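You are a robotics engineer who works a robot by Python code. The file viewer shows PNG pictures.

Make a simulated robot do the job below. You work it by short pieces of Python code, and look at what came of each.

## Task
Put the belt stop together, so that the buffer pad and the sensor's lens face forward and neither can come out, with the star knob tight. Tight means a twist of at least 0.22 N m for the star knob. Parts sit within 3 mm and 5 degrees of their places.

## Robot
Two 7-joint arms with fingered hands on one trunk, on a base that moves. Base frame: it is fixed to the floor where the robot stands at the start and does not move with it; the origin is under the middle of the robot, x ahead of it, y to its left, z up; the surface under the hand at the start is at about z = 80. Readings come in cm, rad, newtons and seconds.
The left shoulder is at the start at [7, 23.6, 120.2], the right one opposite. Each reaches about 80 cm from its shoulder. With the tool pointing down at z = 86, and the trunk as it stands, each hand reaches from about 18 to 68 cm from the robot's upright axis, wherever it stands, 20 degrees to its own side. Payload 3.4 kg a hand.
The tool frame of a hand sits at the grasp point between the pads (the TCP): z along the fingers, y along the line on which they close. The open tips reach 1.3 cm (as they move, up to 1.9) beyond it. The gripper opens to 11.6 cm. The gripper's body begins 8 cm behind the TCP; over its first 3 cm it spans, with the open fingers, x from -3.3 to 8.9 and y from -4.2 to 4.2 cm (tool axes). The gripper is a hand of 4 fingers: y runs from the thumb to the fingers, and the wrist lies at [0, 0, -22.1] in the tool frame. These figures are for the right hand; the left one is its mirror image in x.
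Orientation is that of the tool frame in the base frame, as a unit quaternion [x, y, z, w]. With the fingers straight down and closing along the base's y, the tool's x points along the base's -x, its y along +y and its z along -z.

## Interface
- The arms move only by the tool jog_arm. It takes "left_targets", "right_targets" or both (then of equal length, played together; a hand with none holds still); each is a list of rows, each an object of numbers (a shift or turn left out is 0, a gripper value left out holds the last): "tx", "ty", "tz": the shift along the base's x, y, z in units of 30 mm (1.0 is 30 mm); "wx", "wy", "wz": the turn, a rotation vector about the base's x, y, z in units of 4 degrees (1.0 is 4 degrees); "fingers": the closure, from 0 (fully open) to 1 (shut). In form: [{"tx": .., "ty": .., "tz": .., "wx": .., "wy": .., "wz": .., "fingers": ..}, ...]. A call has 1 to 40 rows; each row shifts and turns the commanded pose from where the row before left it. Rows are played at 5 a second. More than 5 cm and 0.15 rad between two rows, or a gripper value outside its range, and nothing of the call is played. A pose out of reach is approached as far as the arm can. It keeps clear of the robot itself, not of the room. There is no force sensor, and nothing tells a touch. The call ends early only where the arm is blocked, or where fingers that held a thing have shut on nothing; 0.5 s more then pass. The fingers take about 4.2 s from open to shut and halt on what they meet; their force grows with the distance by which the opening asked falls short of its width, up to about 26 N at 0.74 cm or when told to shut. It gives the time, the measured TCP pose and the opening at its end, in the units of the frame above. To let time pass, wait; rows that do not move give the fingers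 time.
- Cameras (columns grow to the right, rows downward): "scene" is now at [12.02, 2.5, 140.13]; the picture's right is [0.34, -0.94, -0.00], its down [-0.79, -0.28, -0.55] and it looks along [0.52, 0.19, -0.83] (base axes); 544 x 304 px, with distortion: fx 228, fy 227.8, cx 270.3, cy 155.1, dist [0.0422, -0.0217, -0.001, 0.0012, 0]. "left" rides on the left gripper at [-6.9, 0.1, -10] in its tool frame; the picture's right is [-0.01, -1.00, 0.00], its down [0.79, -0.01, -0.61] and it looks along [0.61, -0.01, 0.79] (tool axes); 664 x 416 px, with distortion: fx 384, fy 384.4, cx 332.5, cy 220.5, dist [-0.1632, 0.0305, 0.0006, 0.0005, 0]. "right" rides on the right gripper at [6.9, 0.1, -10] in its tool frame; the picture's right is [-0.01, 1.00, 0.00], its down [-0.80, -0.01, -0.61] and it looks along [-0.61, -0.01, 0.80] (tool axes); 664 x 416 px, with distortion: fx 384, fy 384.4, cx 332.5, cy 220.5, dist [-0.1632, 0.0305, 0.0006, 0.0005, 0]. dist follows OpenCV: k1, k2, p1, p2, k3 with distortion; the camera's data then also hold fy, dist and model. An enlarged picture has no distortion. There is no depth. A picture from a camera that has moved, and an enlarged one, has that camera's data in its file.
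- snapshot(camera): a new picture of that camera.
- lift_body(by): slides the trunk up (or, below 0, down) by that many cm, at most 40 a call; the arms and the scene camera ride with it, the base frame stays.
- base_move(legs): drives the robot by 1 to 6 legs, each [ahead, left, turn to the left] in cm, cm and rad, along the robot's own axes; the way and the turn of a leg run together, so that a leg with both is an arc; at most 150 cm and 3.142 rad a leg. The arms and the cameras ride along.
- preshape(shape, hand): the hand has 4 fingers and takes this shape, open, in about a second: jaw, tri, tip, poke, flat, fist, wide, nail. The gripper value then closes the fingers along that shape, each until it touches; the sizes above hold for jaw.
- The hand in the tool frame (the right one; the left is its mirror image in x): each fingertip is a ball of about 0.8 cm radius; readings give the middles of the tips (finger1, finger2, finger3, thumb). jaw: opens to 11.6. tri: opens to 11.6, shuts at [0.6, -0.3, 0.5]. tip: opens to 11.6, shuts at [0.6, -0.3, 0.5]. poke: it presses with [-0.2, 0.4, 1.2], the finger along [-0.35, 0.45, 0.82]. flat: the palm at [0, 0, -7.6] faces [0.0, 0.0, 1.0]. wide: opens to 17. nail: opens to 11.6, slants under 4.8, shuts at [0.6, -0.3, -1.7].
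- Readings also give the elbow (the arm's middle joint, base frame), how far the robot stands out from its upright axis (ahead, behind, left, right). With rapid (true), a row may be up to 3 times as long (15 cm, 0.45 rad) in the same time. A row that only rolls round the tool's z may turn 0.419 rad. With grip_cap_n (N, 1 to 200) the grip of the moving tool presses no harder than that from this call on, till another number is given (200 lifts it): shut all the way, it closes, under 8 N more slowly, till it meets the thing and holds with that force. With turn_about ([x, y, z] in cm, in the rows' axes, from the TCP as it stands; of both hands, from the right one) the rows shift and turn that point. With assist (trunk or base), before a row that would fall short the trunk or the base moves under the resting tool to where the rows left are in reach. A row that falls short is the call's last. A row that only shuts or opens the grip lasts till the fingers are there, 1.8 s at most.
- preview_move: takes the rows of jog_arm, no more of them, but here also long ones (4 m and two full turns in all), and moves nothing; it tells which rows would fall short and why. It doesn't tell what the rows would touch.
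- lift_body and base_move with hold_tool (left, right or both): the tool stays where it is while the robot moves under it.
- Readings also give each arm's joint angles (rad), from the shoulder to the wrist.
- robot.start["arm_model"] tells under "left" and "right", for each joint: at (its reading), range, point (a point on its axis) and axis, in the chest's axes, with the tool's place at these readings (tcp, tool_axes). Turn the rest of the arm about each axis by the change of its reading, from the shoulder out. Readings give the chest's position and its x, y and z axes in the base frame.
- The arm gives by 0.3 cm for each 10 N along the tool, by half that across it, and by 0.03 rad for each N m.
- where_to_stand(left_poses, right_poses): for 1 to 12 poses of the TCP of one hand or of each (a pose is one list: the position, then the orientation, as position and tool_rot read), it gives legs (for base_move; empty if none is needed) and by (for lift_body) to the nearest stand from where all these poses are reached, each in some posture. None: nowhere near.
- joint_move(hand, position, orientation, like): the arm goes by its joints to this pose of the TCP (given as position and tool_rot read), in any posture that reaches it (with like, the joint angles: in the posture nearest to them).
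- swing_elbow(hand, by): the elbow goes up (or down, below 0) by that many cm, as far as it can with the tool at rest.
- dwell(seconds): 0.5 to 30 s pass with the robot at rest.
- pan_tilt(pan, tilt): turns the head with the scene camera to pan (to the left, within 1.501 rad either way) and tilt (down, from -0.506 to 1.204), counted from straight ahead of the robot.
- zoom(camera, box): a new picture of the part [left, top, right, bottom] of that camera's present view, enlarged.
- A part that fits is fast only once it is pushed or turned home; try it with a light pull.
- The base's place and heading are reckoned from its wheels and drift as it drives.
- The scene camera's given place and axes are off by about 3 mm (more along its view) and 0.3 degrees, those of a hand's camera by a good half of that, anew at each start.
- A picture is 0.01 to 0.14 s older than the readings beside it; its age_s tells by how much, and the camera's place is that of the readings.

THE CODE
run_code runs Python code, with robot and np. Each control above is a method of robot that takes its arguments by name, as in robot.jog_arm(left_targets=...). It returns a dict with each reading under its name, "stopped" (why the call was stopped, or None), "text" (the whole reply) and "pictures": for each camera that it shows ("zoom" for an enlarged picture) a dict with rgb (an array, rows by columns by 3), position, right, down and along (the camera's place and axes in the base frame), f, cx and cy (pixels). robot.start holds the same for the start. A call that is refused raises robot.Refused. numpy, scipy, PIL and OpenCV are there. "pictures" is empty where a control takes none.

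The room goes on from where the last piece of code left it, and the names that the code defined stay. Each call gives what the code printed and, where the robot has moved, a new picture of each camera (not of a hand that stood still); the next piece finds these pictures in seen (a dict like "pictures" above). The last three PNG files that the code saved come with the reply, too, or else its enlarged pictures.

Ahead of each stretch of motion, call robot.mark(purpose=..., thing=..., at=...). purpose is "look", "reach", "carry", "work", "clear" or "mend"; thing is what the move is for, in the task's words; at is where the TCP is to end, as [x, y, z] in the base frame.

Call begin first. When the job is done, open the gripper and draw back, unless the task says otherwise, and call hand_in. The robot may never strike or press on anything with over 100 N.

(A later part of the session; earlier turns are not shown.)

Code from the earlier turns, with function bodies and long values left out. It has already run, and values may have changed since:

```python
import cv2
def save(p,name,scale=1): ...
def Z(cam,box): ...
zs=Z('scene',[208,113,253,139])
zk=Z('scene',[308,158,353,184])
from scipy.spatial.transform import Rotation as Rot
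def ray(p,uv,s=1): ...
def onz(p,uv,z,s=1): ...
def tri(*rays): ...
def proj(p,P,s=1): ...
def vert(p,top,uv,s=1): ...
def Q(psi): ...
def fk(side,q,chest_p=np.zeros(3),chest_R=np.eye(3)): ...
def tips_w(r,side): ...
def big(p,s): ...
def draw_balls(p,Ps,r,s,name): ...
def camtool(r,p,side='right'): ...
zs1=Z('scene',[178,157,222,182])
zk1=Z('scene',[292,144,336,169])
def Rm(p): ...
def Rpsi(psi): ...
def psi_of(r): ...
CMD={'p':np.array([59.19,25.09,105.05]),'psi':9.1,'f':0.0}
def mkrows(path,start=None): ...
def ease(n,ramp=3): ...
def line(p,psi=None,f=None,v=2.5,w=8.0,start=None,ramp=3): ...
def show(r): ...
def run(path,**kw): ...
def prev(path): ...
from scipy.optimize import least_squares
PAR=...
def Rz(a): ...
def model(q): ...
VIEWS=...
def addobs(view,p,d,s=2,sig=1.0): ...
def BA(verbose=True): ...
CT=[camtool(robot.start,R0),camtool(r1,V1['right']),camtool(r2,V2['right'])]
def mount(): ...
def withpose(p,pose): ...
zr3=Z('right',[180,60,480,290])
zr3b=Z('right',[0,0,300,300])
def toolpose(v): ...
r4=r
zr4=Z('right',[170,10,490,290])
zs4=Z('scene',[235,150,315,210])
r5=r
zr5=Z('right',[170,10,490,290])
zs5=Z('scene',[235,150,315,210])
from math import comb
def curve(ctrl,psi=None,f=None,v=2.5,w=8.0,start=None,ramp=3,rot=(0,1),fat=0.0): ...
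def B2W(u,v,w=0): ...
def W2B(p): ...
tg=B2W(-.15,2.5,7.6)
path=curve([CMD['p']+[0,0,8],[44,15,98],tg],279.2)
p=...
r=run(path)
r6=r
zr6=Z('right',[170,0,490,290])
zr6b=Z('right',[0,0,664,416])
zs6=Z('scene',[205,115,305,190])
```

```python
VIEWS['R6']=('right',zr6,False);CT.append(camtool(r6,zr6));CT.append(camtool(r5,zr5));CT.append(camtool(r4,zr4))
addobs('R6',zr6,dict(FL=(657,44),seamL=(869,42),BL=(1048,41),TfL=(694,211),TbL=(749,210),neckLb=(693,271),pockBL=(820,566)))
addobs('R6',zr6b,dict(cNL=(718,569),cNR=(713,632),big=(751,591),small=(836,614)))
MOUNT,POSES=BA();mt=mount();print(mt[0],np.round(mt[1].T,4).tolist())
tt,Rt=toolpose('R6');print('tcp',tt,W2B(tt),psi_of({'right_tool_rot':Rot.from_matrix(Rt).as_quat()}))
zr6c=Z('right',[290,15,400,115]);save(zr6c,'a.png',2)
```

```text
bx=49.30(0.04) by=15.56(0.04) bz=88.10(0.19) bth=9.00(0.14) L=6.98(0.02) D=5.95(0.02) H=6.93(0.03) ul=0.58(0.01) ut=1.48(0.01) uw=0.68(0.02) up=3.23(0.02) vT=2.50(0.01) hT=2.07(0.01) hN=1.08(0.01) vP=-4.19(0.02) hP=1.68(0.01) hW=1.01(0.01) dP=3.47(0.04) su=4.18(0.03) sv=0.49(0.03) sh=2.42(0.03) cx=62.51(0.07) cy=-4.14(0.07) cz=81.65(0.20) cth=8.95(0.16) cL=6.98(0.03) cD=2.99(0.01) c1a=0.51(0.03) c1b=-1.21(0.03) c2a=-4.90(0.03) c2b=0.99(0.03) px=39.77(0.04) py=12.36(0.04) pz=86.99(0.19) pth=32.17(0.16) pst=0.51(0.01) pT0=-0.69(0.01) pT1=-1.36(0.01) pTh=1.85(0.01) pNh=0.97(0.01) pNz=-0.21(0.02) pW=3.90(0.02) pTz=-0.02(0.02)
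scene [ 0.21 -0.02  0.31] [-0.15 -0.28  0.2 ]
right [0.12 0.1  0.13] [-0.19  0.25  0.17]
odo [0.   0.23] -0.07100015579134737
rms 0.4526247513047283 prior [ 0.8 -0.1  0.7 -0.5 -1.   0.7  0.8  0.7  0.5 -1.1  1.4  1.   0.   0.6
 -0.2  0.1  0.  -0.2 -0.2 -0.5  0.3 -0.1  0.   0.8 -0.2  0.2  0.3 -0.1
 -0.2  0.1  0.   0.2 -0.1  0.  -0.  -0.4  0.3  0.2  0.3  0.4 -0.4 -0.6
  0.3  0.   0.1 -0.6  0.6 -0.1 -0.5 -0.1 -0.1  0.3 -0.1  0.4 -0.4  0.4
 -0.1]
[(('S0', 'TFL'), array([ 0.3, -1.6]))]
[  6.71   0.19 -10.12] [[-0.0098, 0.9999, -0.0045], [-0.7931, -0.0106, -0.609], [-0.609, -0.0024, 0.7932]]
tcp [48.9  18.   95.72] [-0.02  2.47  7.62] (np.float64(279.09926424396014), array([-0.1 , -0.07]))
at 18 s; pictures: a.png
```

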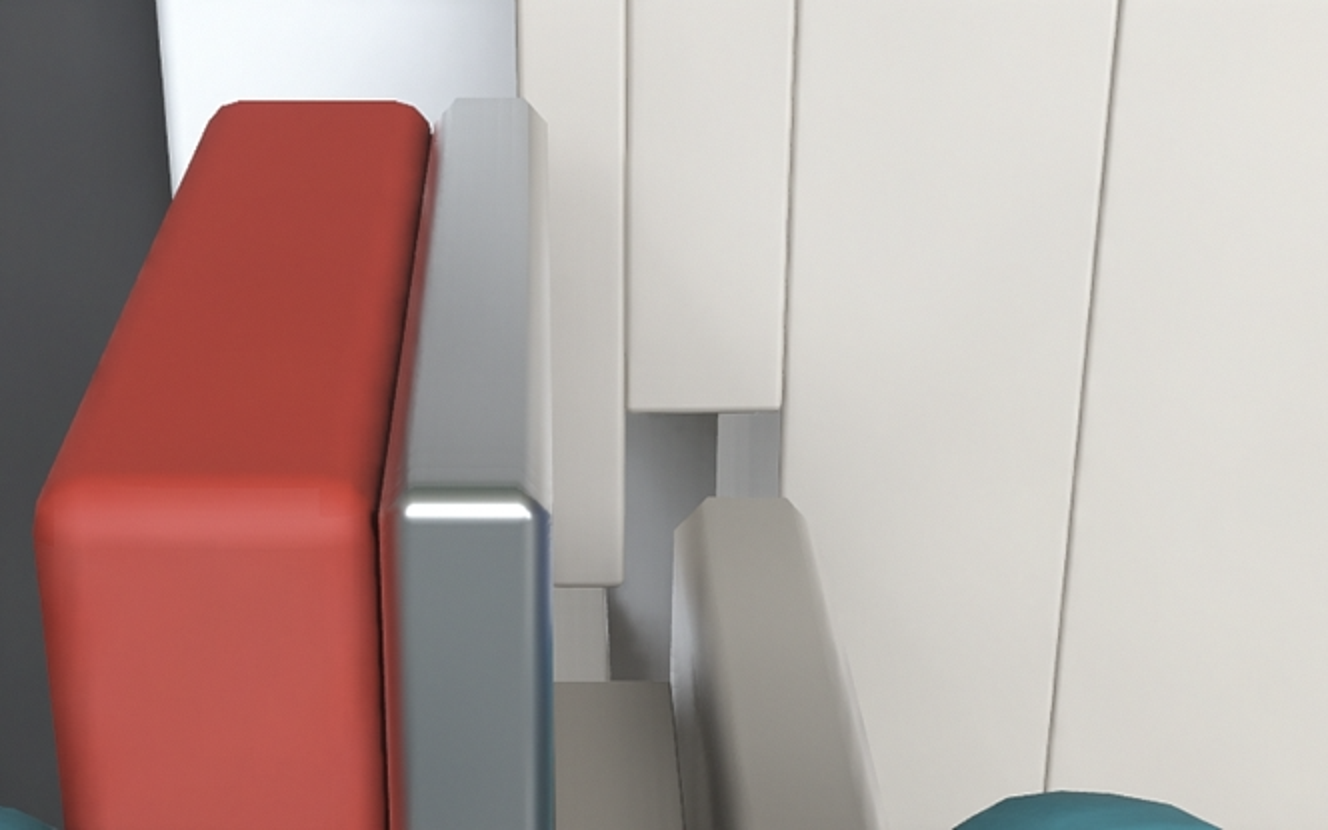

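```python
def padpts(q=PAR):
    g=type('o',(),q)
    return {'nBL':(0,g.pNh,g.pNz),'nBR':(0,-g.pNh,g.pNz),'nFL':(g.pT0,g.pNh,g.pNz),'nFR':(g.pT0,-g.pNh,g.pNz),'TFL':(g.pT1,g.pTh,g.pTz),'TFR':(g.pT1,-g.pTh,g.pTz),'stFL':(0.08,g.pW,0),'stFR':(0.08,-g.pW,0),'stBL':(g.pst,g.pW,0),'stBR':(g.pst,-g.pW,0)}
PD=padpts()
o=np.array([PAR['px'],PAR['py'],PAR['pz']])
def inpad(p,uv,vplane):
    a,d=ray(p,uv,2);a=(a-o)@Rz(PAR['pth']);d=d@Rz(PAR['pth']);return a+d*(vplane-a[1])/d[1]
PD['n0']=inpad(withpose(zr3,POSES['R3']),(713,146),-PAR['pNh']);print(PD['n0'])
PD['r0']=inpad(withpose(zr3b,POSES['R3']),(921,153.5),-3.97);print(PD['r0'])
def fitpose(views,pts3,t0,R0_):
    def res(x):
        R=Rot.from_rotvec(x[3:]).as_matrix()@R0_;e=[]
        for p,d in views:
            e.append((proj(p,np.array([pts3[k] for k in d])@R.T+x[:3],2)-np.array(list(d.values()))).ravel())
        return np.concatenate(e)
    s=least_squares(res,np.r_[t0,0,0,0]);print('rms',np.sqrt((s.fun**2).mean()),'rot',np.degrees(s.x[3:])@Rz(PAR['bth']))
    return s.x[:3],Rot.from_rotvec(s.x[3:]).as_matrix()@R0_
pw=withpose(zr6,POSES['R6'])
tp,Rp_=fitpose([(pw,dict(nBR=(669,503),nFR=(729,503),nBL=(668,636),nFL=(724,636),TFL=(769,697),stFR=(659,249),stBR=(618,249),stFL=(663,806),stBL=(634,806),n0=(707,306),r0=(587,101.5)))],PD,tt,Rz(189))
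for n,c in [('T bottom centre',(-1.09,0,-6.85)),('T top centre',(-1.09,0,0)),('near',(-1.09,-2,-6.85)),('far',(-1.09,2,-6.85))]: print(n,W2B(tp+Rp_@c))
pc=withpose(zr6c,POSES['R6']);zb_=(tp+Rp_@[0,0,-6.85])[2]
print(W2B(onz(pc,(747,497),zb_+.13,2)),W2B(onz(pc,(704,412),PAR['bz'],2)),W2B(onz(pc,(669,682),zb_+.2,2)))
print(proj(withpose(zs6,POSES['S1']),[tp+Rp_@[1.75,3.95,-6.8],tp+Rp_@[1.75,-3.95,-6.8],tp+Rp_@[1.75,3.95,0]],2))
```

```text
[-0.7  -0.97 -6.76]
[ 1.2  -3.97 -6.92]
rms 1.0571776560593653 rot [ 0.34  0.19 -0.69]
T bottom centre [1.17 2.33 0.78]
T top centre [1.2  2.29 7.63]
near [1.2  4.33 0.79]
far [1.15 0.33 0.77]
[1.24 4.34 0.91] [1.03 4.56 0.  ] [0.81 3.32 0.98]
[[607.62 351.52]
 [380.16 438.89]
 [601.44 224.67]]
at 18 s; pictures: none, as the robot has not moved
```

```python
W=model(PAR);print(proj(withpose(zs6,POSES['S1']),[W['FR'],W['FL0'],W['BL']],2))
def dB(u,v,w=0): return Rz(PAR['bth'])@np.array([u,v,w],float)
r=run(line(CMD['p']+dB(-.18,.14,-.6),CMD['psi']+.3,v=0.4,ramp=1))
r7=r;zr7=Z('right',[170,0,490,290]);zr7c=Z('right',[290,15,400,115]);zs7=Z('scene',[215,135,285,180])
save(zr7,'a.png',2);save(zr7c,'b.png',2);save(zs7,'c.png',2)
```

```text
[[730.52 269.91]
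 [375.31 522.83]
 [286.4  287.12]]
t 18.8 stop None pos [48.71, 18.03, 95.07] cmd [48.57 18.1  95.14] psi 279.08/279.50 tilt [ 0.09 -0.07] w 3.03
  tips [[1.84, 2.13, 0.37], [-1.94, 2.19, 0.39], [-1.91, -2.22, 0.4], [1.82, -2.08, 0.38]] 
  q [1.412, 0.682, -1.475, 1.855, -1.693, 1.597, -1.974] elbow [38.25, -10.99, 116.89] chest [3.02, 22.69, 120.2]
at 19 s; pictures: scene, right, a.png, b.png, c.png
```

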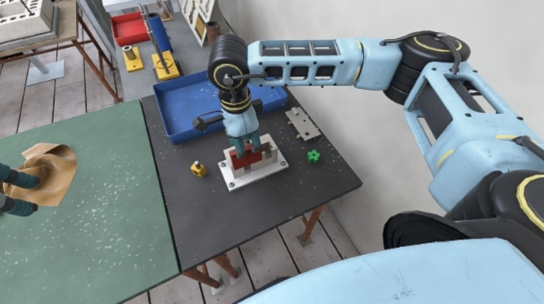

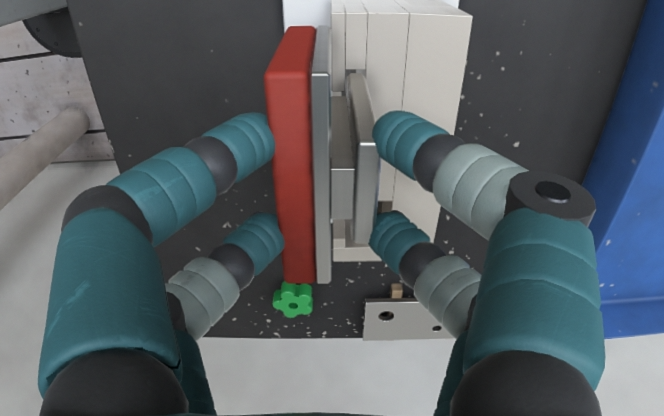

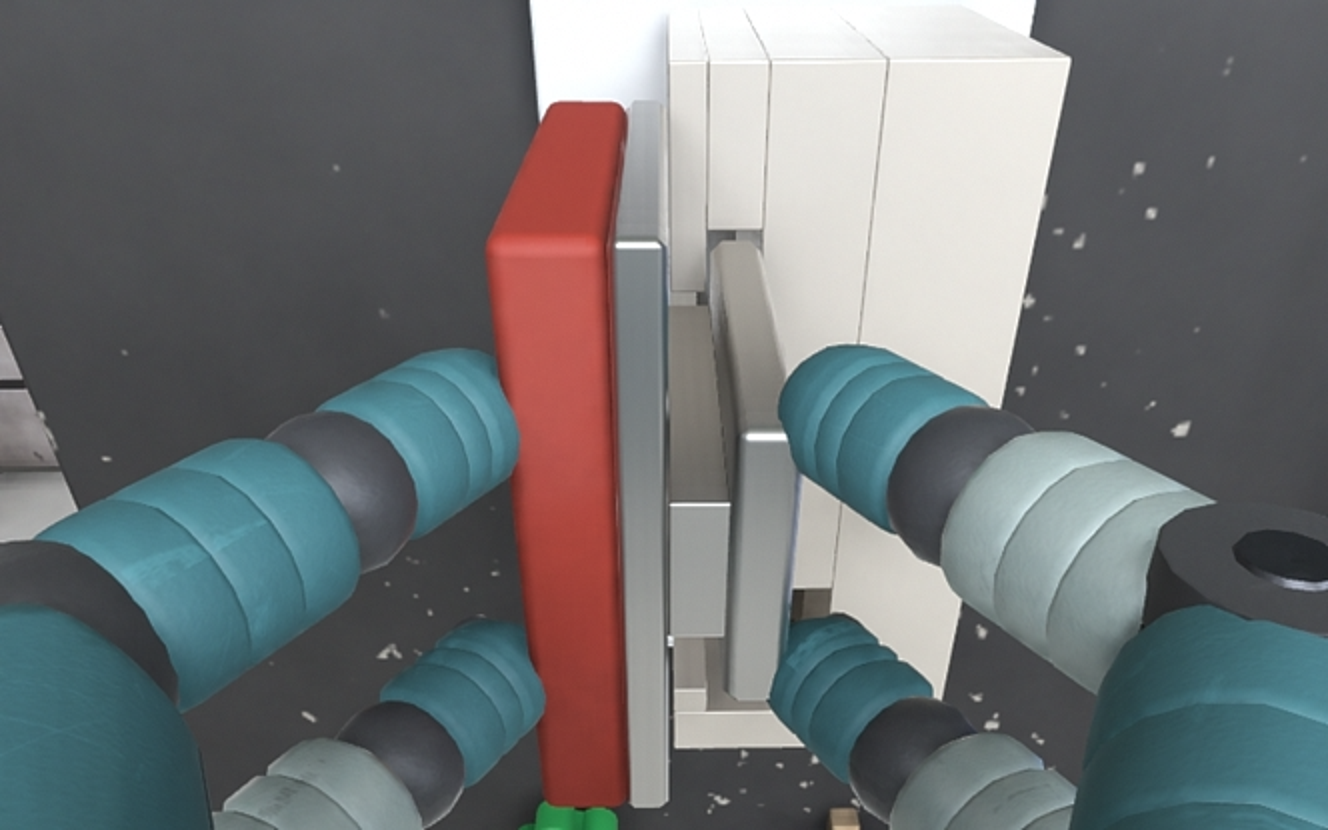

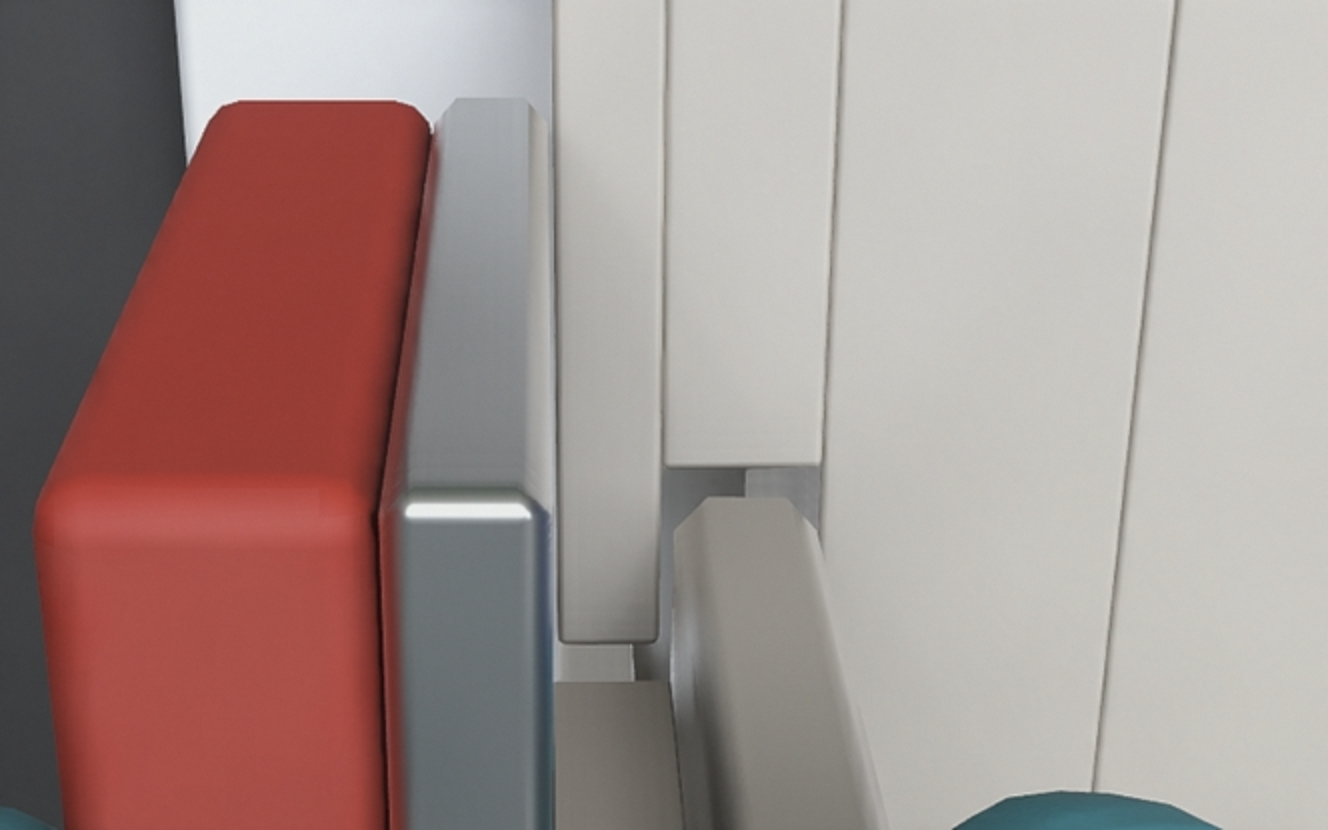

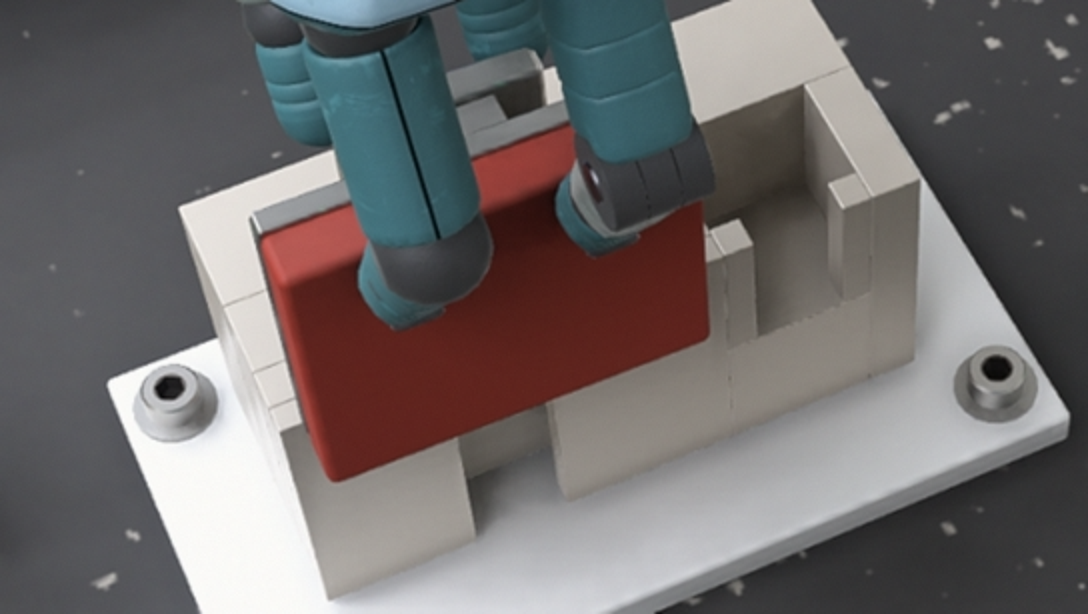

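```python
def onx(p,uv,x,s=2):
    o,d=ray(p,uv,s);return o+d*(x-o[0])/d[0]
pt=withpose(zr7,mt)
for n,uv,x,rp in [('tip1',(848,413),1.87,68),('dip1',(968,487),1.87,80),('tip2',(826,672),-1.9,55),('dip2',(913,762),-1.9,63),('thumb tip',(452,417),1.87,68),('thumb dip',(337,492),1.87,80),('tip3',(490,675),-1.9,55),('dip3',(400,765),-1.9,63)]:
    Pq=onx(pt,uv,x);print(n,Pq,'r',round(rp/2/pt['f']*((Pq-pt['position'])@pt['along']),2))
pt=withpose(seen['right'],mt)
print('pip cap',onx(pt,(553,190),3.05,1))
```

```text
tip1 [1.87 2.12 0.25] r 0.75
dip1 [ 1.87  3.05 -1.43] r 0.77
tip2 [-1.9   2.2   0.36] r 0.73
dip2 [-1.9   3.03 -1.36] r 0.76
thumb tip [ 1.87 -2.24  0.26] r 0.75
thumb dip [ 1.87 -3.08 -1.39] r 0.78
tip3 [-1.9  -2.29  0.37] r 0.74
dip3 [-1.9  -3.14 -1.32] r 0.76
pip cap [ 3.05  4.24 -4.5 ]
at 19 s; pictures: none, as the robot has not moved
```

```python
def shift(a,b,box):
    x0,y0,x1,y1=box
    A=cv2.cvtColor(a['rgb'],cv2.COLOR_RGB2GRAY).astype(np.float32);Bm=cv2.cvtColor(b['rgb'],cv2.COLOR_RGB2GRAY).astype(np.float32)
    m=cv2.matchTemplate(Bm[y0-15:y1+15,x0-15:x1+15],A[y0:y1,x0:x1],cv2.TM_CCOEFF_NORMED);_,mx,_,loc=cv2.minMaxLoc(m)
    return np.array(loc)-15,mx
r=run(line(CMD['p']+[0,0,-1.2],v=0.4,ramp=1))
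z=Z('right',[170,0,490,290]);sh,mx=shift(zr7,z,(240,110,332,140));print(sh,mx)
if np.abs(sh).max()<=2 and not r['stopped']:
    r=run(line(CMD['p']+[0,0,-4.4],v=0.9,ramp=2))
r8=r;zr8=Z('right',[170,0,490,290]);zs8=Z('scene',[215,135,285,180])
print(shift(zr7,zr8,(240,110,332,140)))
save(zr8,'a.png',2);save(zs8,'c.png',2)
```

```text
t 20.0 stop None pos [48.67, 18.16, 94.0] cmd [48.57 18.1  93.94] psi 279.08/279.50 tilt [ 0.09 -0.07] w 3.03
  tips [[1.84, 2.13, 0.37], [-1.94, 2.19, 0.39], [-1.91, -2.22, 0.4], [1.82, -2.08, 0.38]] 
  q [1.393, 0.681, -1.489, 1.852, -1.714, 1.578, -1.976] elbow [38.05, -10.52, 116.32] chest [3.02, 22.68, 120.2]
[0 0] 0.997417688369751
t 21.7 stop None pos [48.53, 18.12, 89.54] cmd [48.57 18.1  89.54] psi 279.17/279.50 tilt [ 0.09 -0.07] w 3.03
  tips [[1.84, 2.13, 0.37], [-1.94, 2.19, 0.39], [-1.91, -2.22, 0.4], [1.82, -2.08, 0.38]] 
  q [1.323, 0.668, -1.539, 1.82, -1.792, 1.497, -1.986] elbow [37.98, -10.62, 114.54] chest [3.03, 22.68, 120.2]
(array([0, 0]), 0.9656848311424255)
at 22 s; pictures: scene, right, a.png, c.png
```

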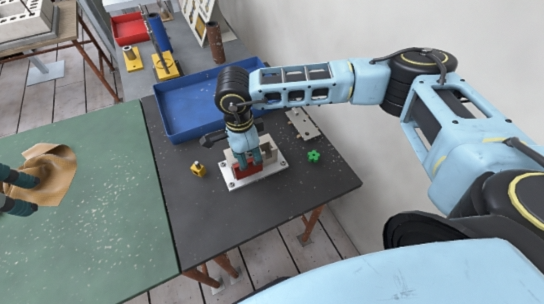

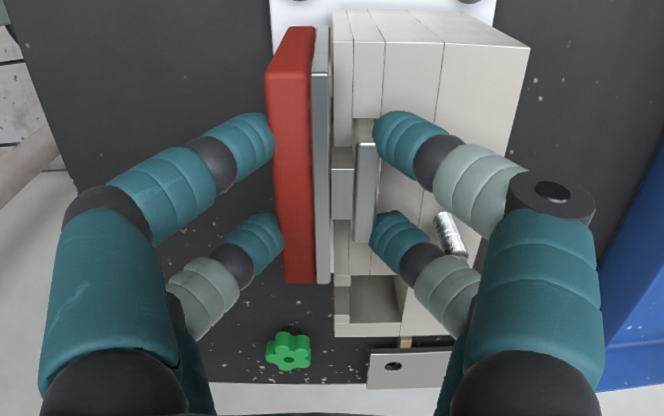

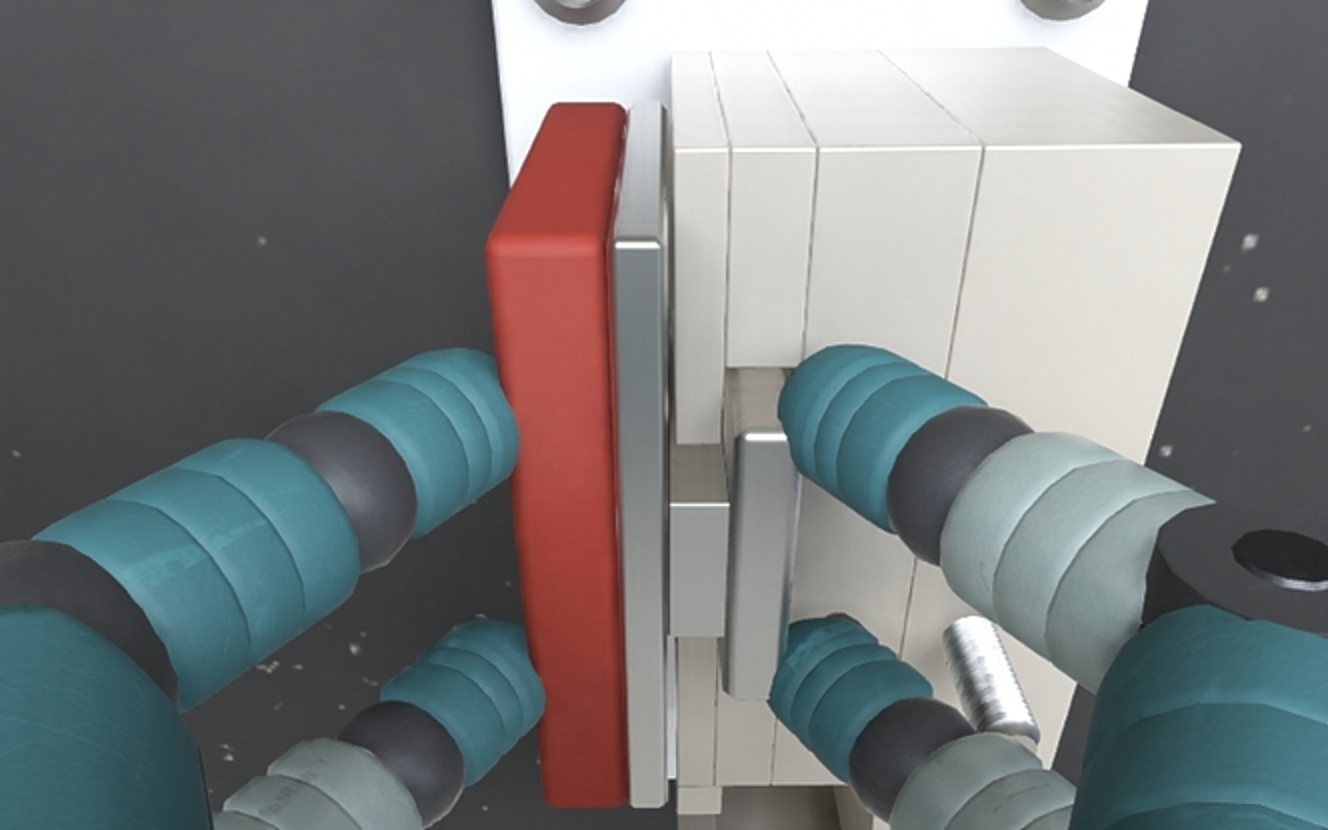

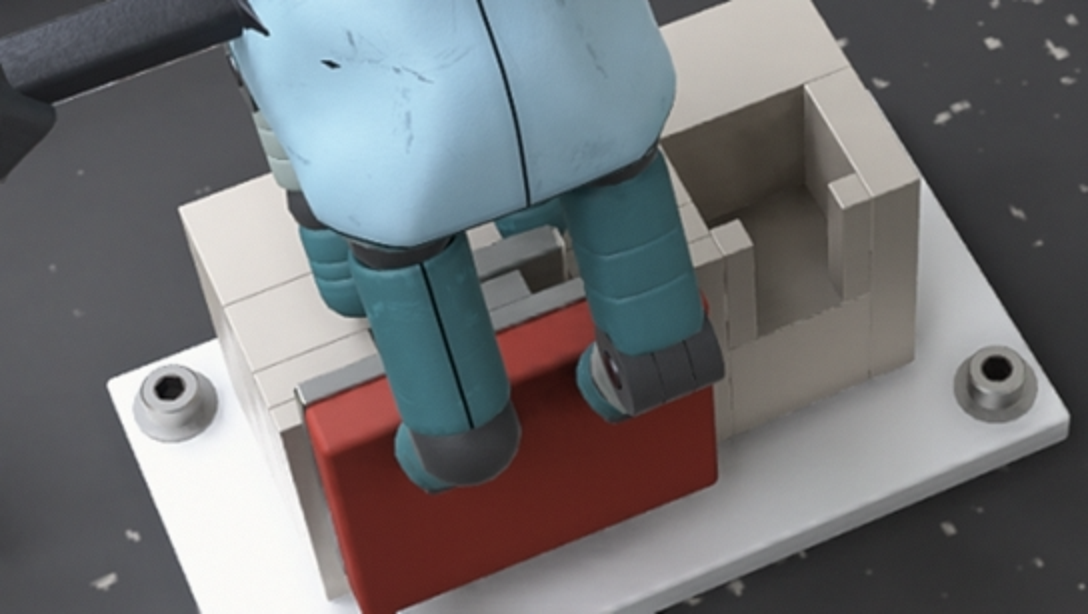

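```python
p=CMD['p']+[0,0,-.1]
r=run([(p,CMD['psi'],0.745),(p,CMD['psi'],0.715),(p,CMD['psi'],0.685)])
r9=r;zr9=Z('right',[170,0,560,345]);zs9=Z('scene',[215,135,290,190]);zk9=Z('right',[240,320,480,400])
save(zr9,'a.png',2);save(zk9,'b.png',2);save(zs9,'c.png',2)
```

```text
t 22.8 stop None pos [48.57, 18.22, 89.5] cmd [48.57 18.1  89.44] psi 279.17/279.50 tilt [ 0.09 -0.07] w 3.68
  tips [[1.91, 2.57, 0.29], [-1.87, 2.41, 0.38], [-1.9, -2.52, 0.41], [1.9, -2.54, 0.39]] 
  q [1.321, 0.668, -1.541, 1.819, -1.792, 1.496, -1.986] elbow [37.98, -10.62, 114.54] chest [2.98, 22.69, 120.2]
at 23 s; pictures: scene, right, a.png, b.png, c.png
```

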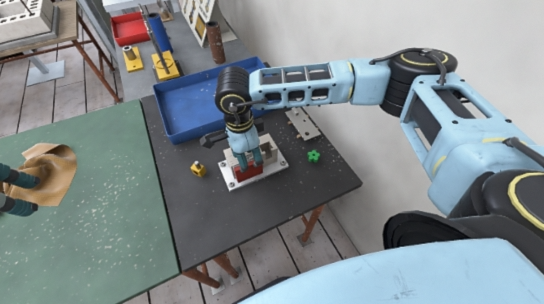

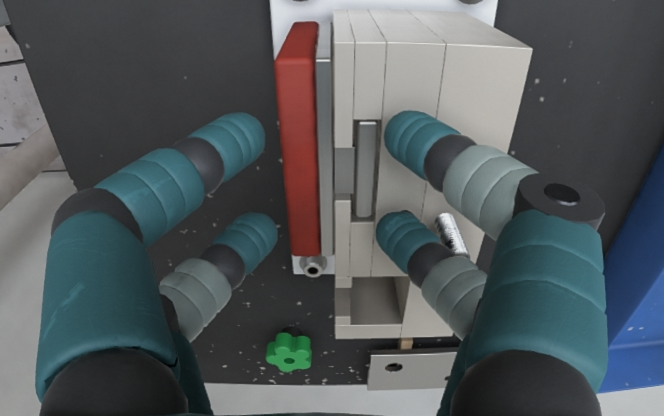

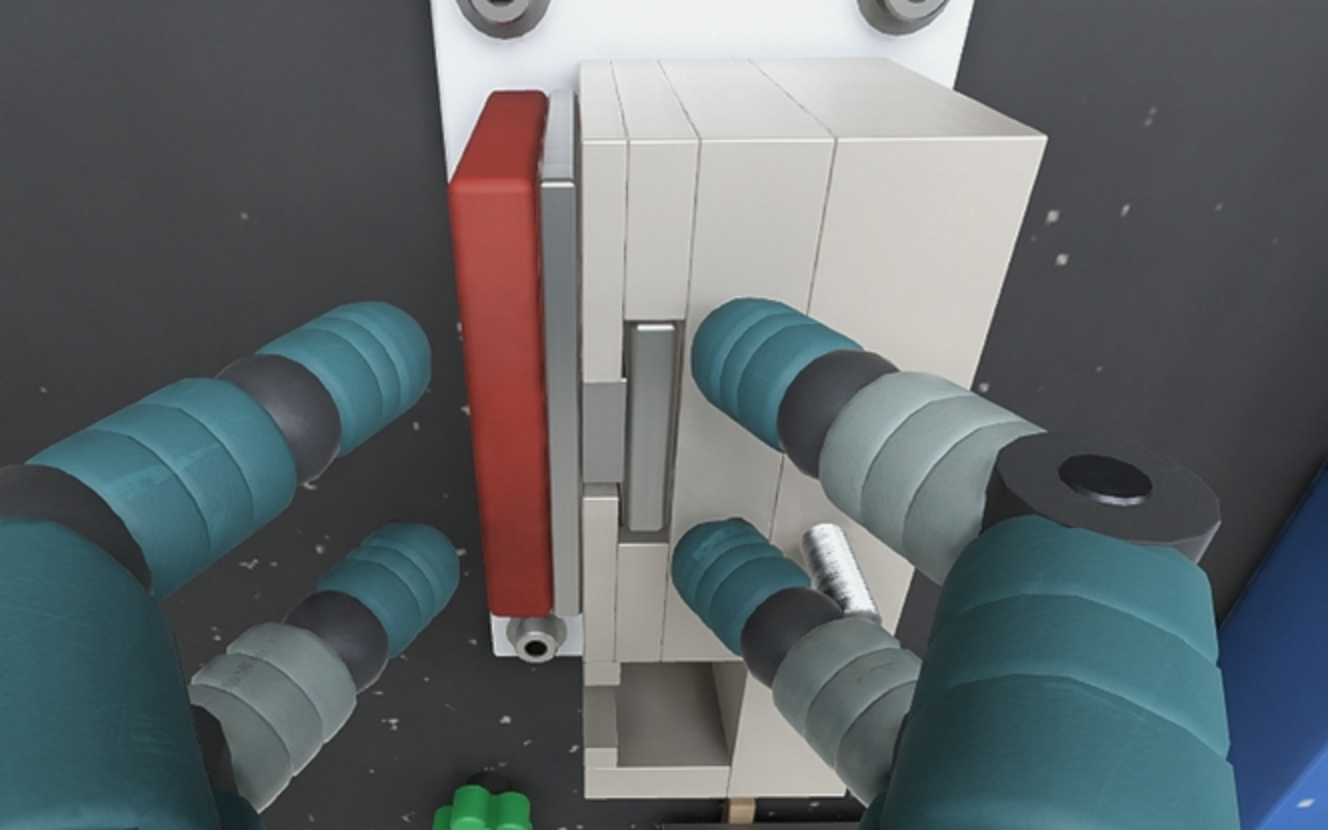

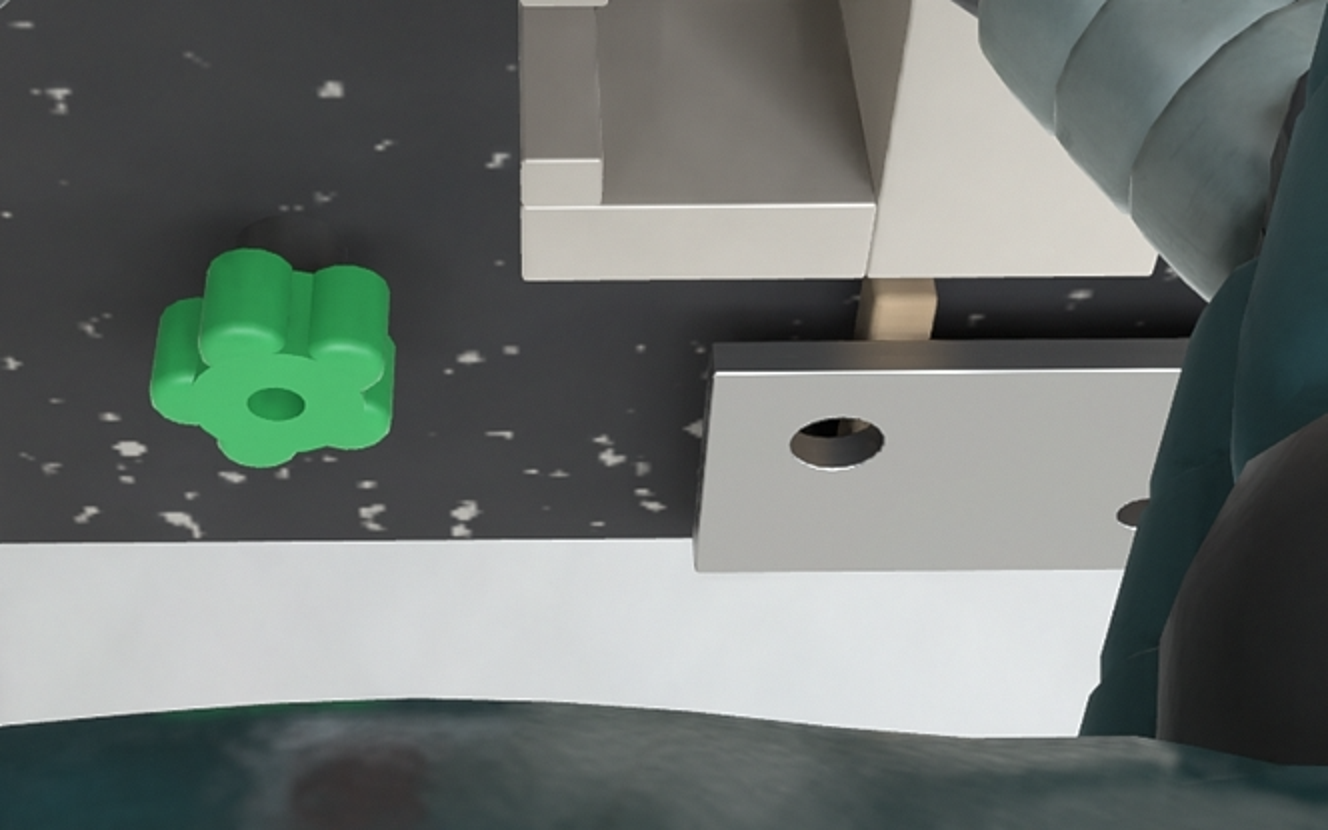

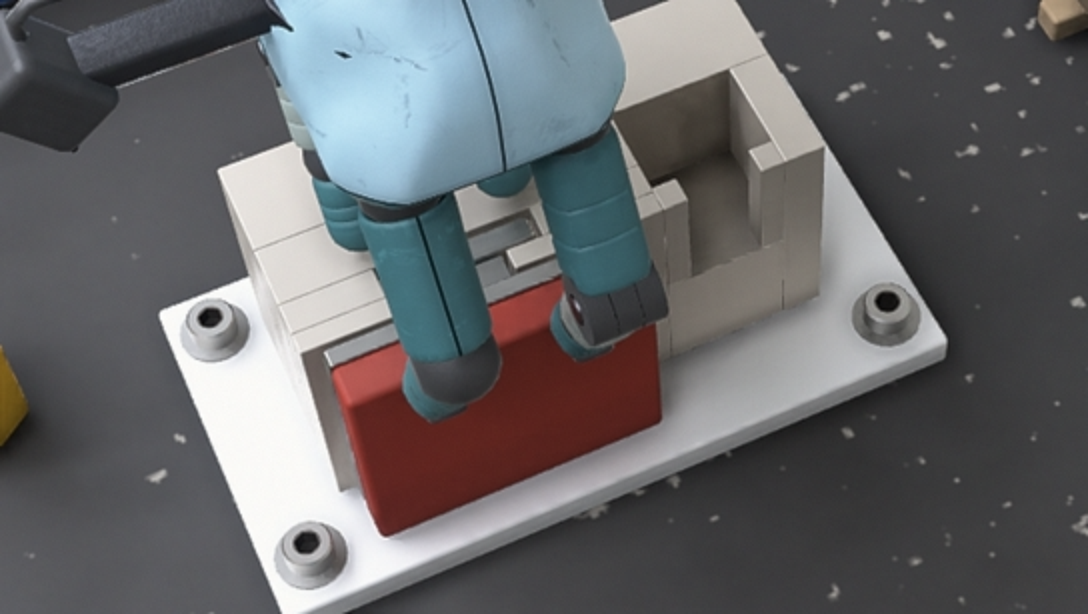

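```python
VIEWS['R9']=('right',zr9,False)
for rr,zz in ((r7,zr7),(r8,zr8),(r9,zr9)): CT.append(camtool(rr,zz))
addobs('R9',zr9,dict(FL=(581,140),seamL=(835,137.5),BL=(1048,136),FL0=(580,62),TfL=(624,320),TbL=(685,320),TbR=(669,543),TfR=(618,544),neckRf=(584,497),neckRb=(618,497),pockLseam=(661,661),seamF=(585,662)))
addobs('R9',zk9,dict(FR=(523,280),seamR=(867,277),BR=(1152,275),pockBR=(876,204),pockFR=(603,205),winRb=(602,159),winRf=(522,160),cNL=(714,373),cNR=(697,572),big=(837,443)))
MOUNT,POSES=BA();mt=mount();print(mt[0],np.round(mt[1].T,4).tolist())
A0=lambda p:withpose(p,POSES['S0']);A1=lambda p:withpose(p,POSES['S1'])
stub=tri(ray(A0(zs),(511,163),2),ray(A1(zs1),(455,131),2));print('stub',stub)
SP={}
for n,a,b in [('A',(411,227),(313,261)),('B',(489,372),(519,360)),('C',(641,315),(635,214)),('B0',(524,522),(587,499)),('C0',(675,466),(702,363))]:
    SP[n],e=tri(ray(A0(zs),a,2),ray(A1(zs1),b,2));print(n,SP[n],e)
d=SP['A']-SP['B'];print(np.degrees(np.arctan2(d[1],d[0])));d=SP['B']-SP['C'];print(np.degrees(np.arctan2(d[1],d[0])))
K=tri(ray(A0(zk),(540,276),2),ray(A1(zk1),(544,265),2),ray(withpose(zk9,POSES['R9']),(276,404),2));print('knob',K)
pk=withpose(zk9,POSES['R9'])
print('cover thickness',vert(pk,model(PAR)['cNL'],(713,343),2),PAR['cz'])
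print('hub',onz(pk,(296,215),80.1,2)-K[0],onz(pk,(240,240),80.1,2)-K[0])
```

```text
bx=49.25(0.03) by=15.56(0.03) bz=88.07(0.18) bth=9.06(0.13) L=6.98(0.02) D=5.97(0.02) H=6.93(0.03) ul=0.58(0.01) ut=1.49(0.01) uw=0.70(0.01) up=3.24(0.01) vT=2.50(0.01) hT=2.07(0.01) hN=1.08(0.01) vP=-4.19(0.02) hP=1.68(0.01) hW=1.01(0.01) dP=3.47(0.03) su=4.19(0.03) sv=0.49(0.03) sh=2.42(0.03) cx=62.50(0.07) cy=-4.14(0.07) cz=81.63(0.19) cth=9.04(0.16) cL=6.98(0.02) cD=2.99(0.01) c1a=0.50(0.03) c1b=-1.21(0.03) c2a=-4.90(0.03) c2b=1.00(0.03) px=39.72(0.04) py=12.34(0.04) pz=86.97(0.18) pth=32.21(0.16) pst=0.51(0.01) pT0=-0.69(0.01) pT1=-1.36(0.01) pTh=1.85(0.01) pNh=0.97(0.01) pNz=-0.21(0.02) pW=3.90(0.01) pTz=-0.02(0.02)
scene [0.22 0.02 0.28] [-0.15 -0.29  0.14]
right [0.17 0.11 0.13] [-0.16  0.23  0.13]
odo [-0.01  0.18] -0.044801826031643725
rms 0.46252662704599196 prior [ 0.9  0.1  0.6 -0.5 -1.   0.5  1.2  0.7  0.5 -0.9  1.3  0.7 -0.   0.5
 -0.2  0.1  0.2 -0.2 -0.1 -0.6  0.4 -0.1 -0.2  0.7 -0.3  0.3  0.1 -0.2
 -0.3  0.1 -0.   0.3 -0.3 -0.2 -0.1 -0.4  0.5  0.3  0.3  0.3 -0.3 -0.9
  0.3  0.3  0.1 -0.6  0.8 -0.5 -0.6  0.1 -0.  -0.9 -0.   0.3 -0.5  0.2
 -0.6  1.7  0.   0.9  0.2 -0.5  0.5]
[(('S0', 'TFL'), array([ 0.2, -1.7]))]
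[  6.71   0.23 -10.15] [[-0.009, 0.9999, -0.0045], [-0.7932, -0.0099, -0.6089], [-0.6089, -0.0019, 0.7933]]
stub (array([53.46, 31.42, 86.19]), [0.004, 0.004])
A [54.13 33.76 83.34] [0.024, 0.024]
B [52.09 31.59 83.35] [0.008, 0.008]
C [53.67 30.04 83.39] [0.007, 0.007]
B0 [52.09 31.63 80.04] [0.0, 0.0]
C0 [53.68 30.05 80.01] [0.058, 0.058]
46.74457379487001
135.44596689867177
knob (array([48.42, -2.31, 82.75]), [0.016, 0.02, 0.019])
cover thickness (np.float64(81.0948835927547), [0.01, 0.01]) 81.62583808034982
hub [-0.01  0.99 -2.65] [-0.82  0.24 -2.65]
at 23 s; pictures: none, as the robot has not moved
```

```python
def tx(psi): return Rpsi(psi).apply([1,0,0])
def ty(psi): return Rpsi(psi).apply([0,1,0])
g=stub[0]-1.88*tx(136.2);g[2]=85.3
robot.mark(purpose='reach',thing='sensor',at=g.round(2).tolist())
path=curve([CMD['p']+[-.3,0,6],[g[0]-1,g[1]-1,95],g+[0,0,3.0]],136.2,f=0.74,rot=(0.14,0.97),fat=0.3)
for p,ps,_ in path[:12]:
    cs=W2B(p+Rpsi(ps).apply([[1.9,2.6,1.3],[-1.9,2.6,1.3],[1.9,-2.6,1.3],[-1.9,-2.6,1.3]]));print(round(ps),cs[1],np.linalg.norm(cs[:,:2]-[4.19,.49],axis=1).min().round(2))
r=run(path)
r10=r;zr10=Z('right',[210,0,450,150]);zs10=Z('scene',[170,140,226,182])
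save(zr10,'a.png',2);save(zs10,'c.png',2)
```

```text
280 [2.33 0.75 0.34] 1.88
280 [2.33 0.82 0.85] 1.89
280 [2.38 1.05 1.55] 1.89
280 [2.49 1.41 2.16] 1.94
272 [2.39 1.58 2.7 ] 2.11
264 [2.27 1.86 3.16] 2.36
257 [2.15 2.29 3.54] 2.72
249 [2.03 2.83 3.85] 3.19
241 [1.92 3.5  4.07] 3.77
233 [1.81 4.27 4.21] 4.46
225 [1.72 5.13 4.28] 5.26
217 [1.64 6.07 4.26] 6.14
t 28.8 stop None pos [52.17, 32.76, 88.25] cmd [52.1  32.72 88.3 ] psi 136.31/136.20 tilt [-0.06  0.15] w 3.09
  tips [[1.95, 2.21, 0.46], [-1.91, 2.29, 0.42], [-1.86, -2.33, 0.41], [1.93, -2.3, 0.47]] 
  q [1.279, 0.093, -1.466, 1.18, -1.871, 1.531, 0.429] elbow [39.44, 5.17, 112.64] chest [3.0, 22.9, 120.19]
at 29 s; pictures: scene, right, a.png, c.png
```

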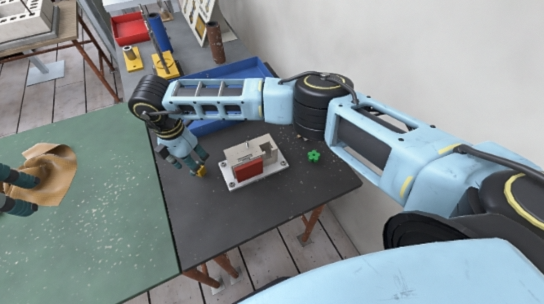

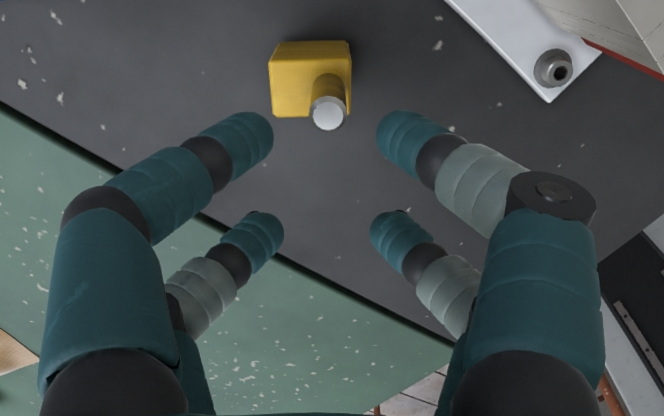

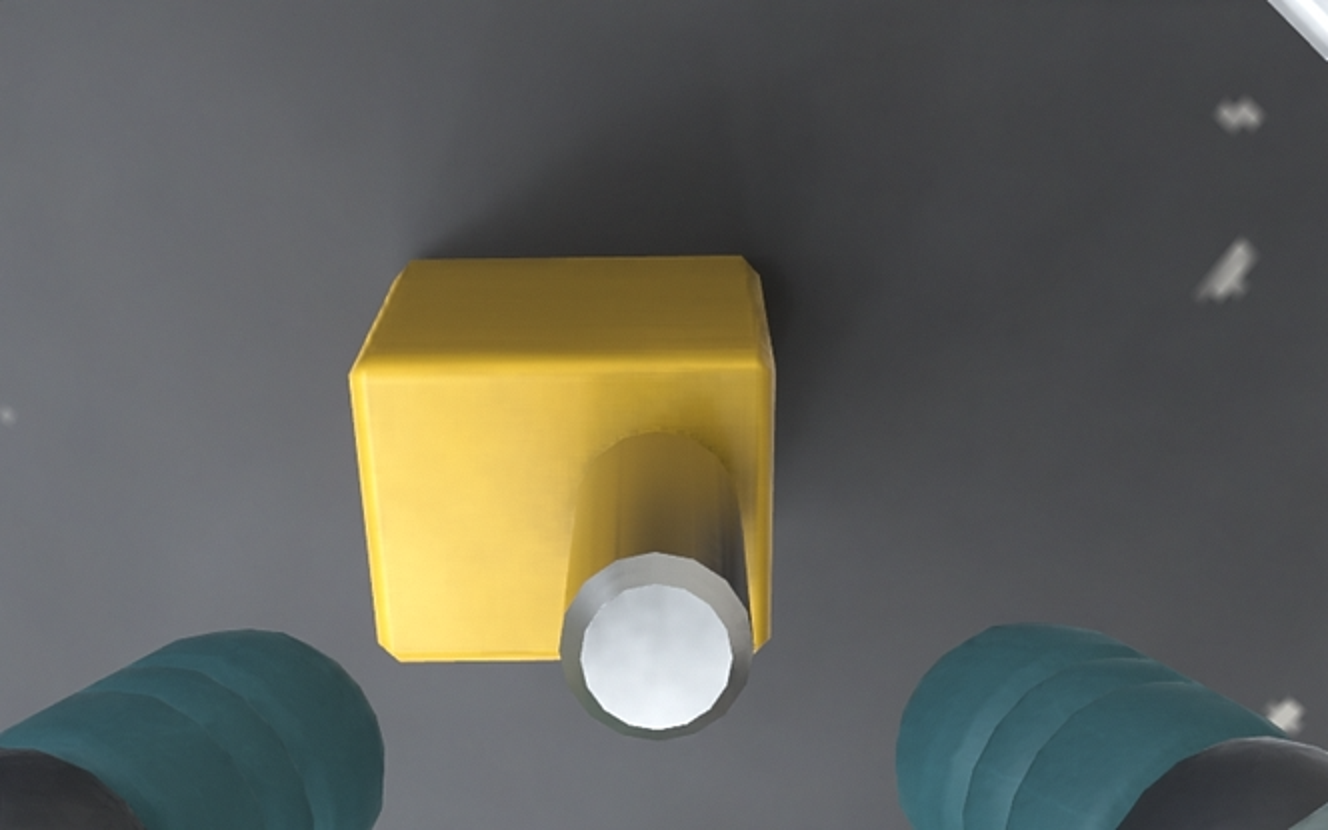

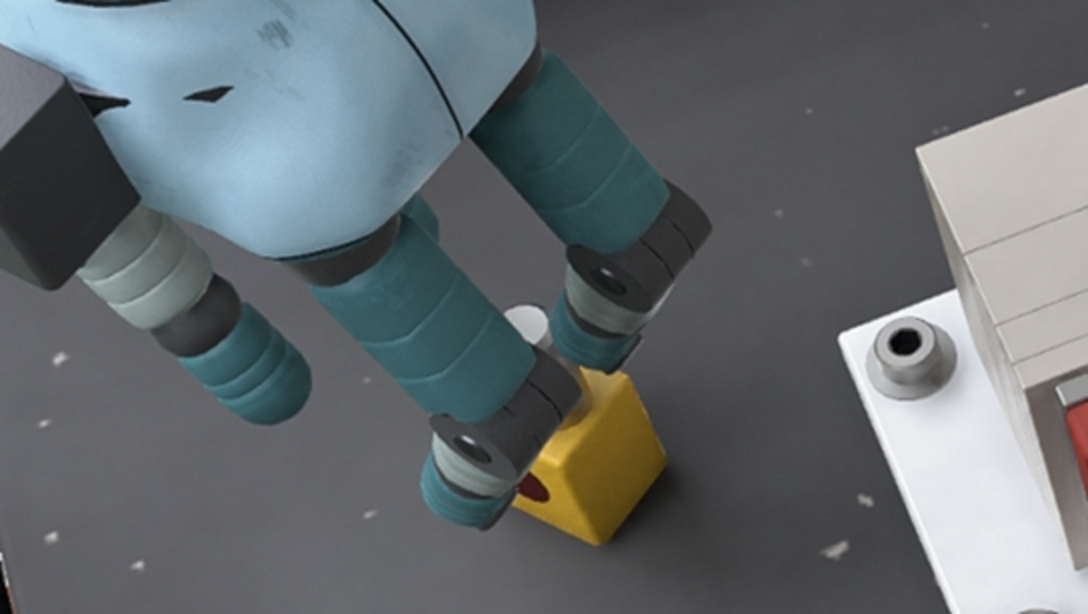

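```python
CT.append(camtool(r10,zr10));mt=mount()
pt=withpose(zr10,mt)
print('stub top',onz(pt,(657,657),88.27-86.19,2))
for uv in [(350,375),(774,368),(378,643),(771,636),(402,661),(560,659)]: print(onz(pt,uv,88.27-83.3,2))
a,b=onz(pt,(410,260),88.27-80.15,2),onz(pt,(742,255),88.27-80.15,2);print(a,b,np.degrees(np.arctan2(*(b-a)[:2])))
pt=withpose(seen['right'],mt)
for uv in [(248,137),(402,135.5),(263,233),(391,232)]: print('tip',onz(pt,uv,.45,1))
draw_balls(withpose(Z('right',[170,0,490,290]),mt),np.array([[1.9,2.3,.45],[-1.9,2.3,.45],[-1.9,-2.3,.45],[1.9,-2.3,.45]]),.75,2,'a.png')
```

```text
stub top [1.74 0.09 2.08]
[ 2.81 -2.23  4.97]
[2.82 0.98 4.97]
[ 0.71 -2.24  4.97]
[0.73 1.   4.97]
[ 0.55 -2.05  4.97]
[ 0.56 -0.75  4.97]
[ 2.95 -2.1   8.12] [2.96 0.83 8.12] 0.22588312910688413
tip [ 1.78 -2.33  0.45]
tip [1.77 2.32 0.45]
tip [-1.97 -2.3   0.45]
tip [-1.98  2.29  0.45]
at 29 s; pictures: a.png
```

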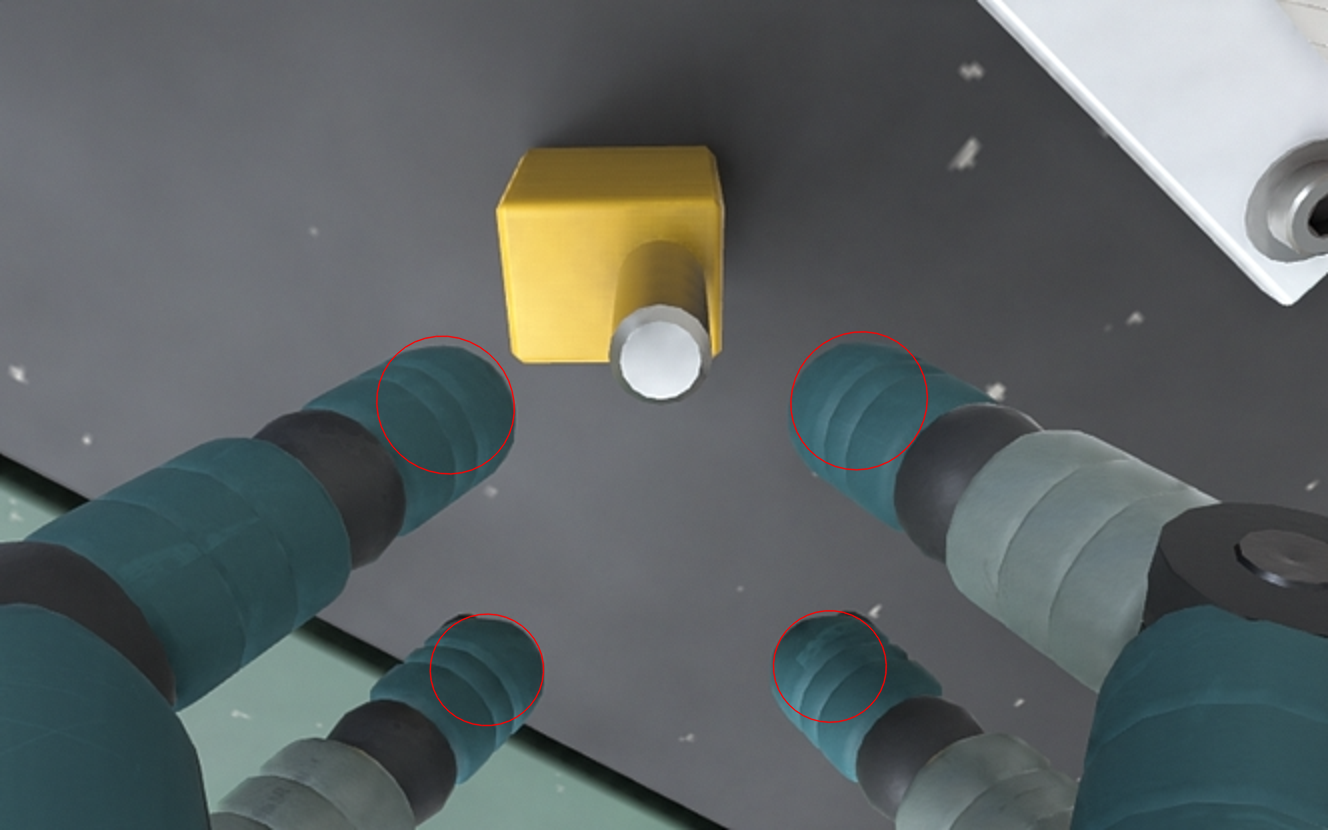

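```python
p=CMD['p']-0.06*tx(136.2)+0.09*ty(136.2)+[0,0,-3.0]
r=run(line(p,CMD['psi']+.1,0.84,v=1.0,ramp=2))
r11=r;zr11=Z('right',[210,20,450,200]);save(zr11,'a.png',2)
```

```text
t 30.3 stop None pos [51.99, 32.68, 85.42] cmd [52.  32.7 85.3] psi 136.31/136.30 tilt [-0.06  0.15] w 1.73
  tips [[1.91, 1.85, 0.56], [-1.9, 1.73, 0.54], [-1.88, -1.68, 0.56], [1.82, -1.74, 0.59]] 
  q [1.236, 0.082, -1.496, 1.141, -1.895, 1.477, 0.417] elbow [38.57, 5.16, 111.33] chest [2.97, 22.9, 120.19]
at 30 s; pictures: scene, right, a.png
```

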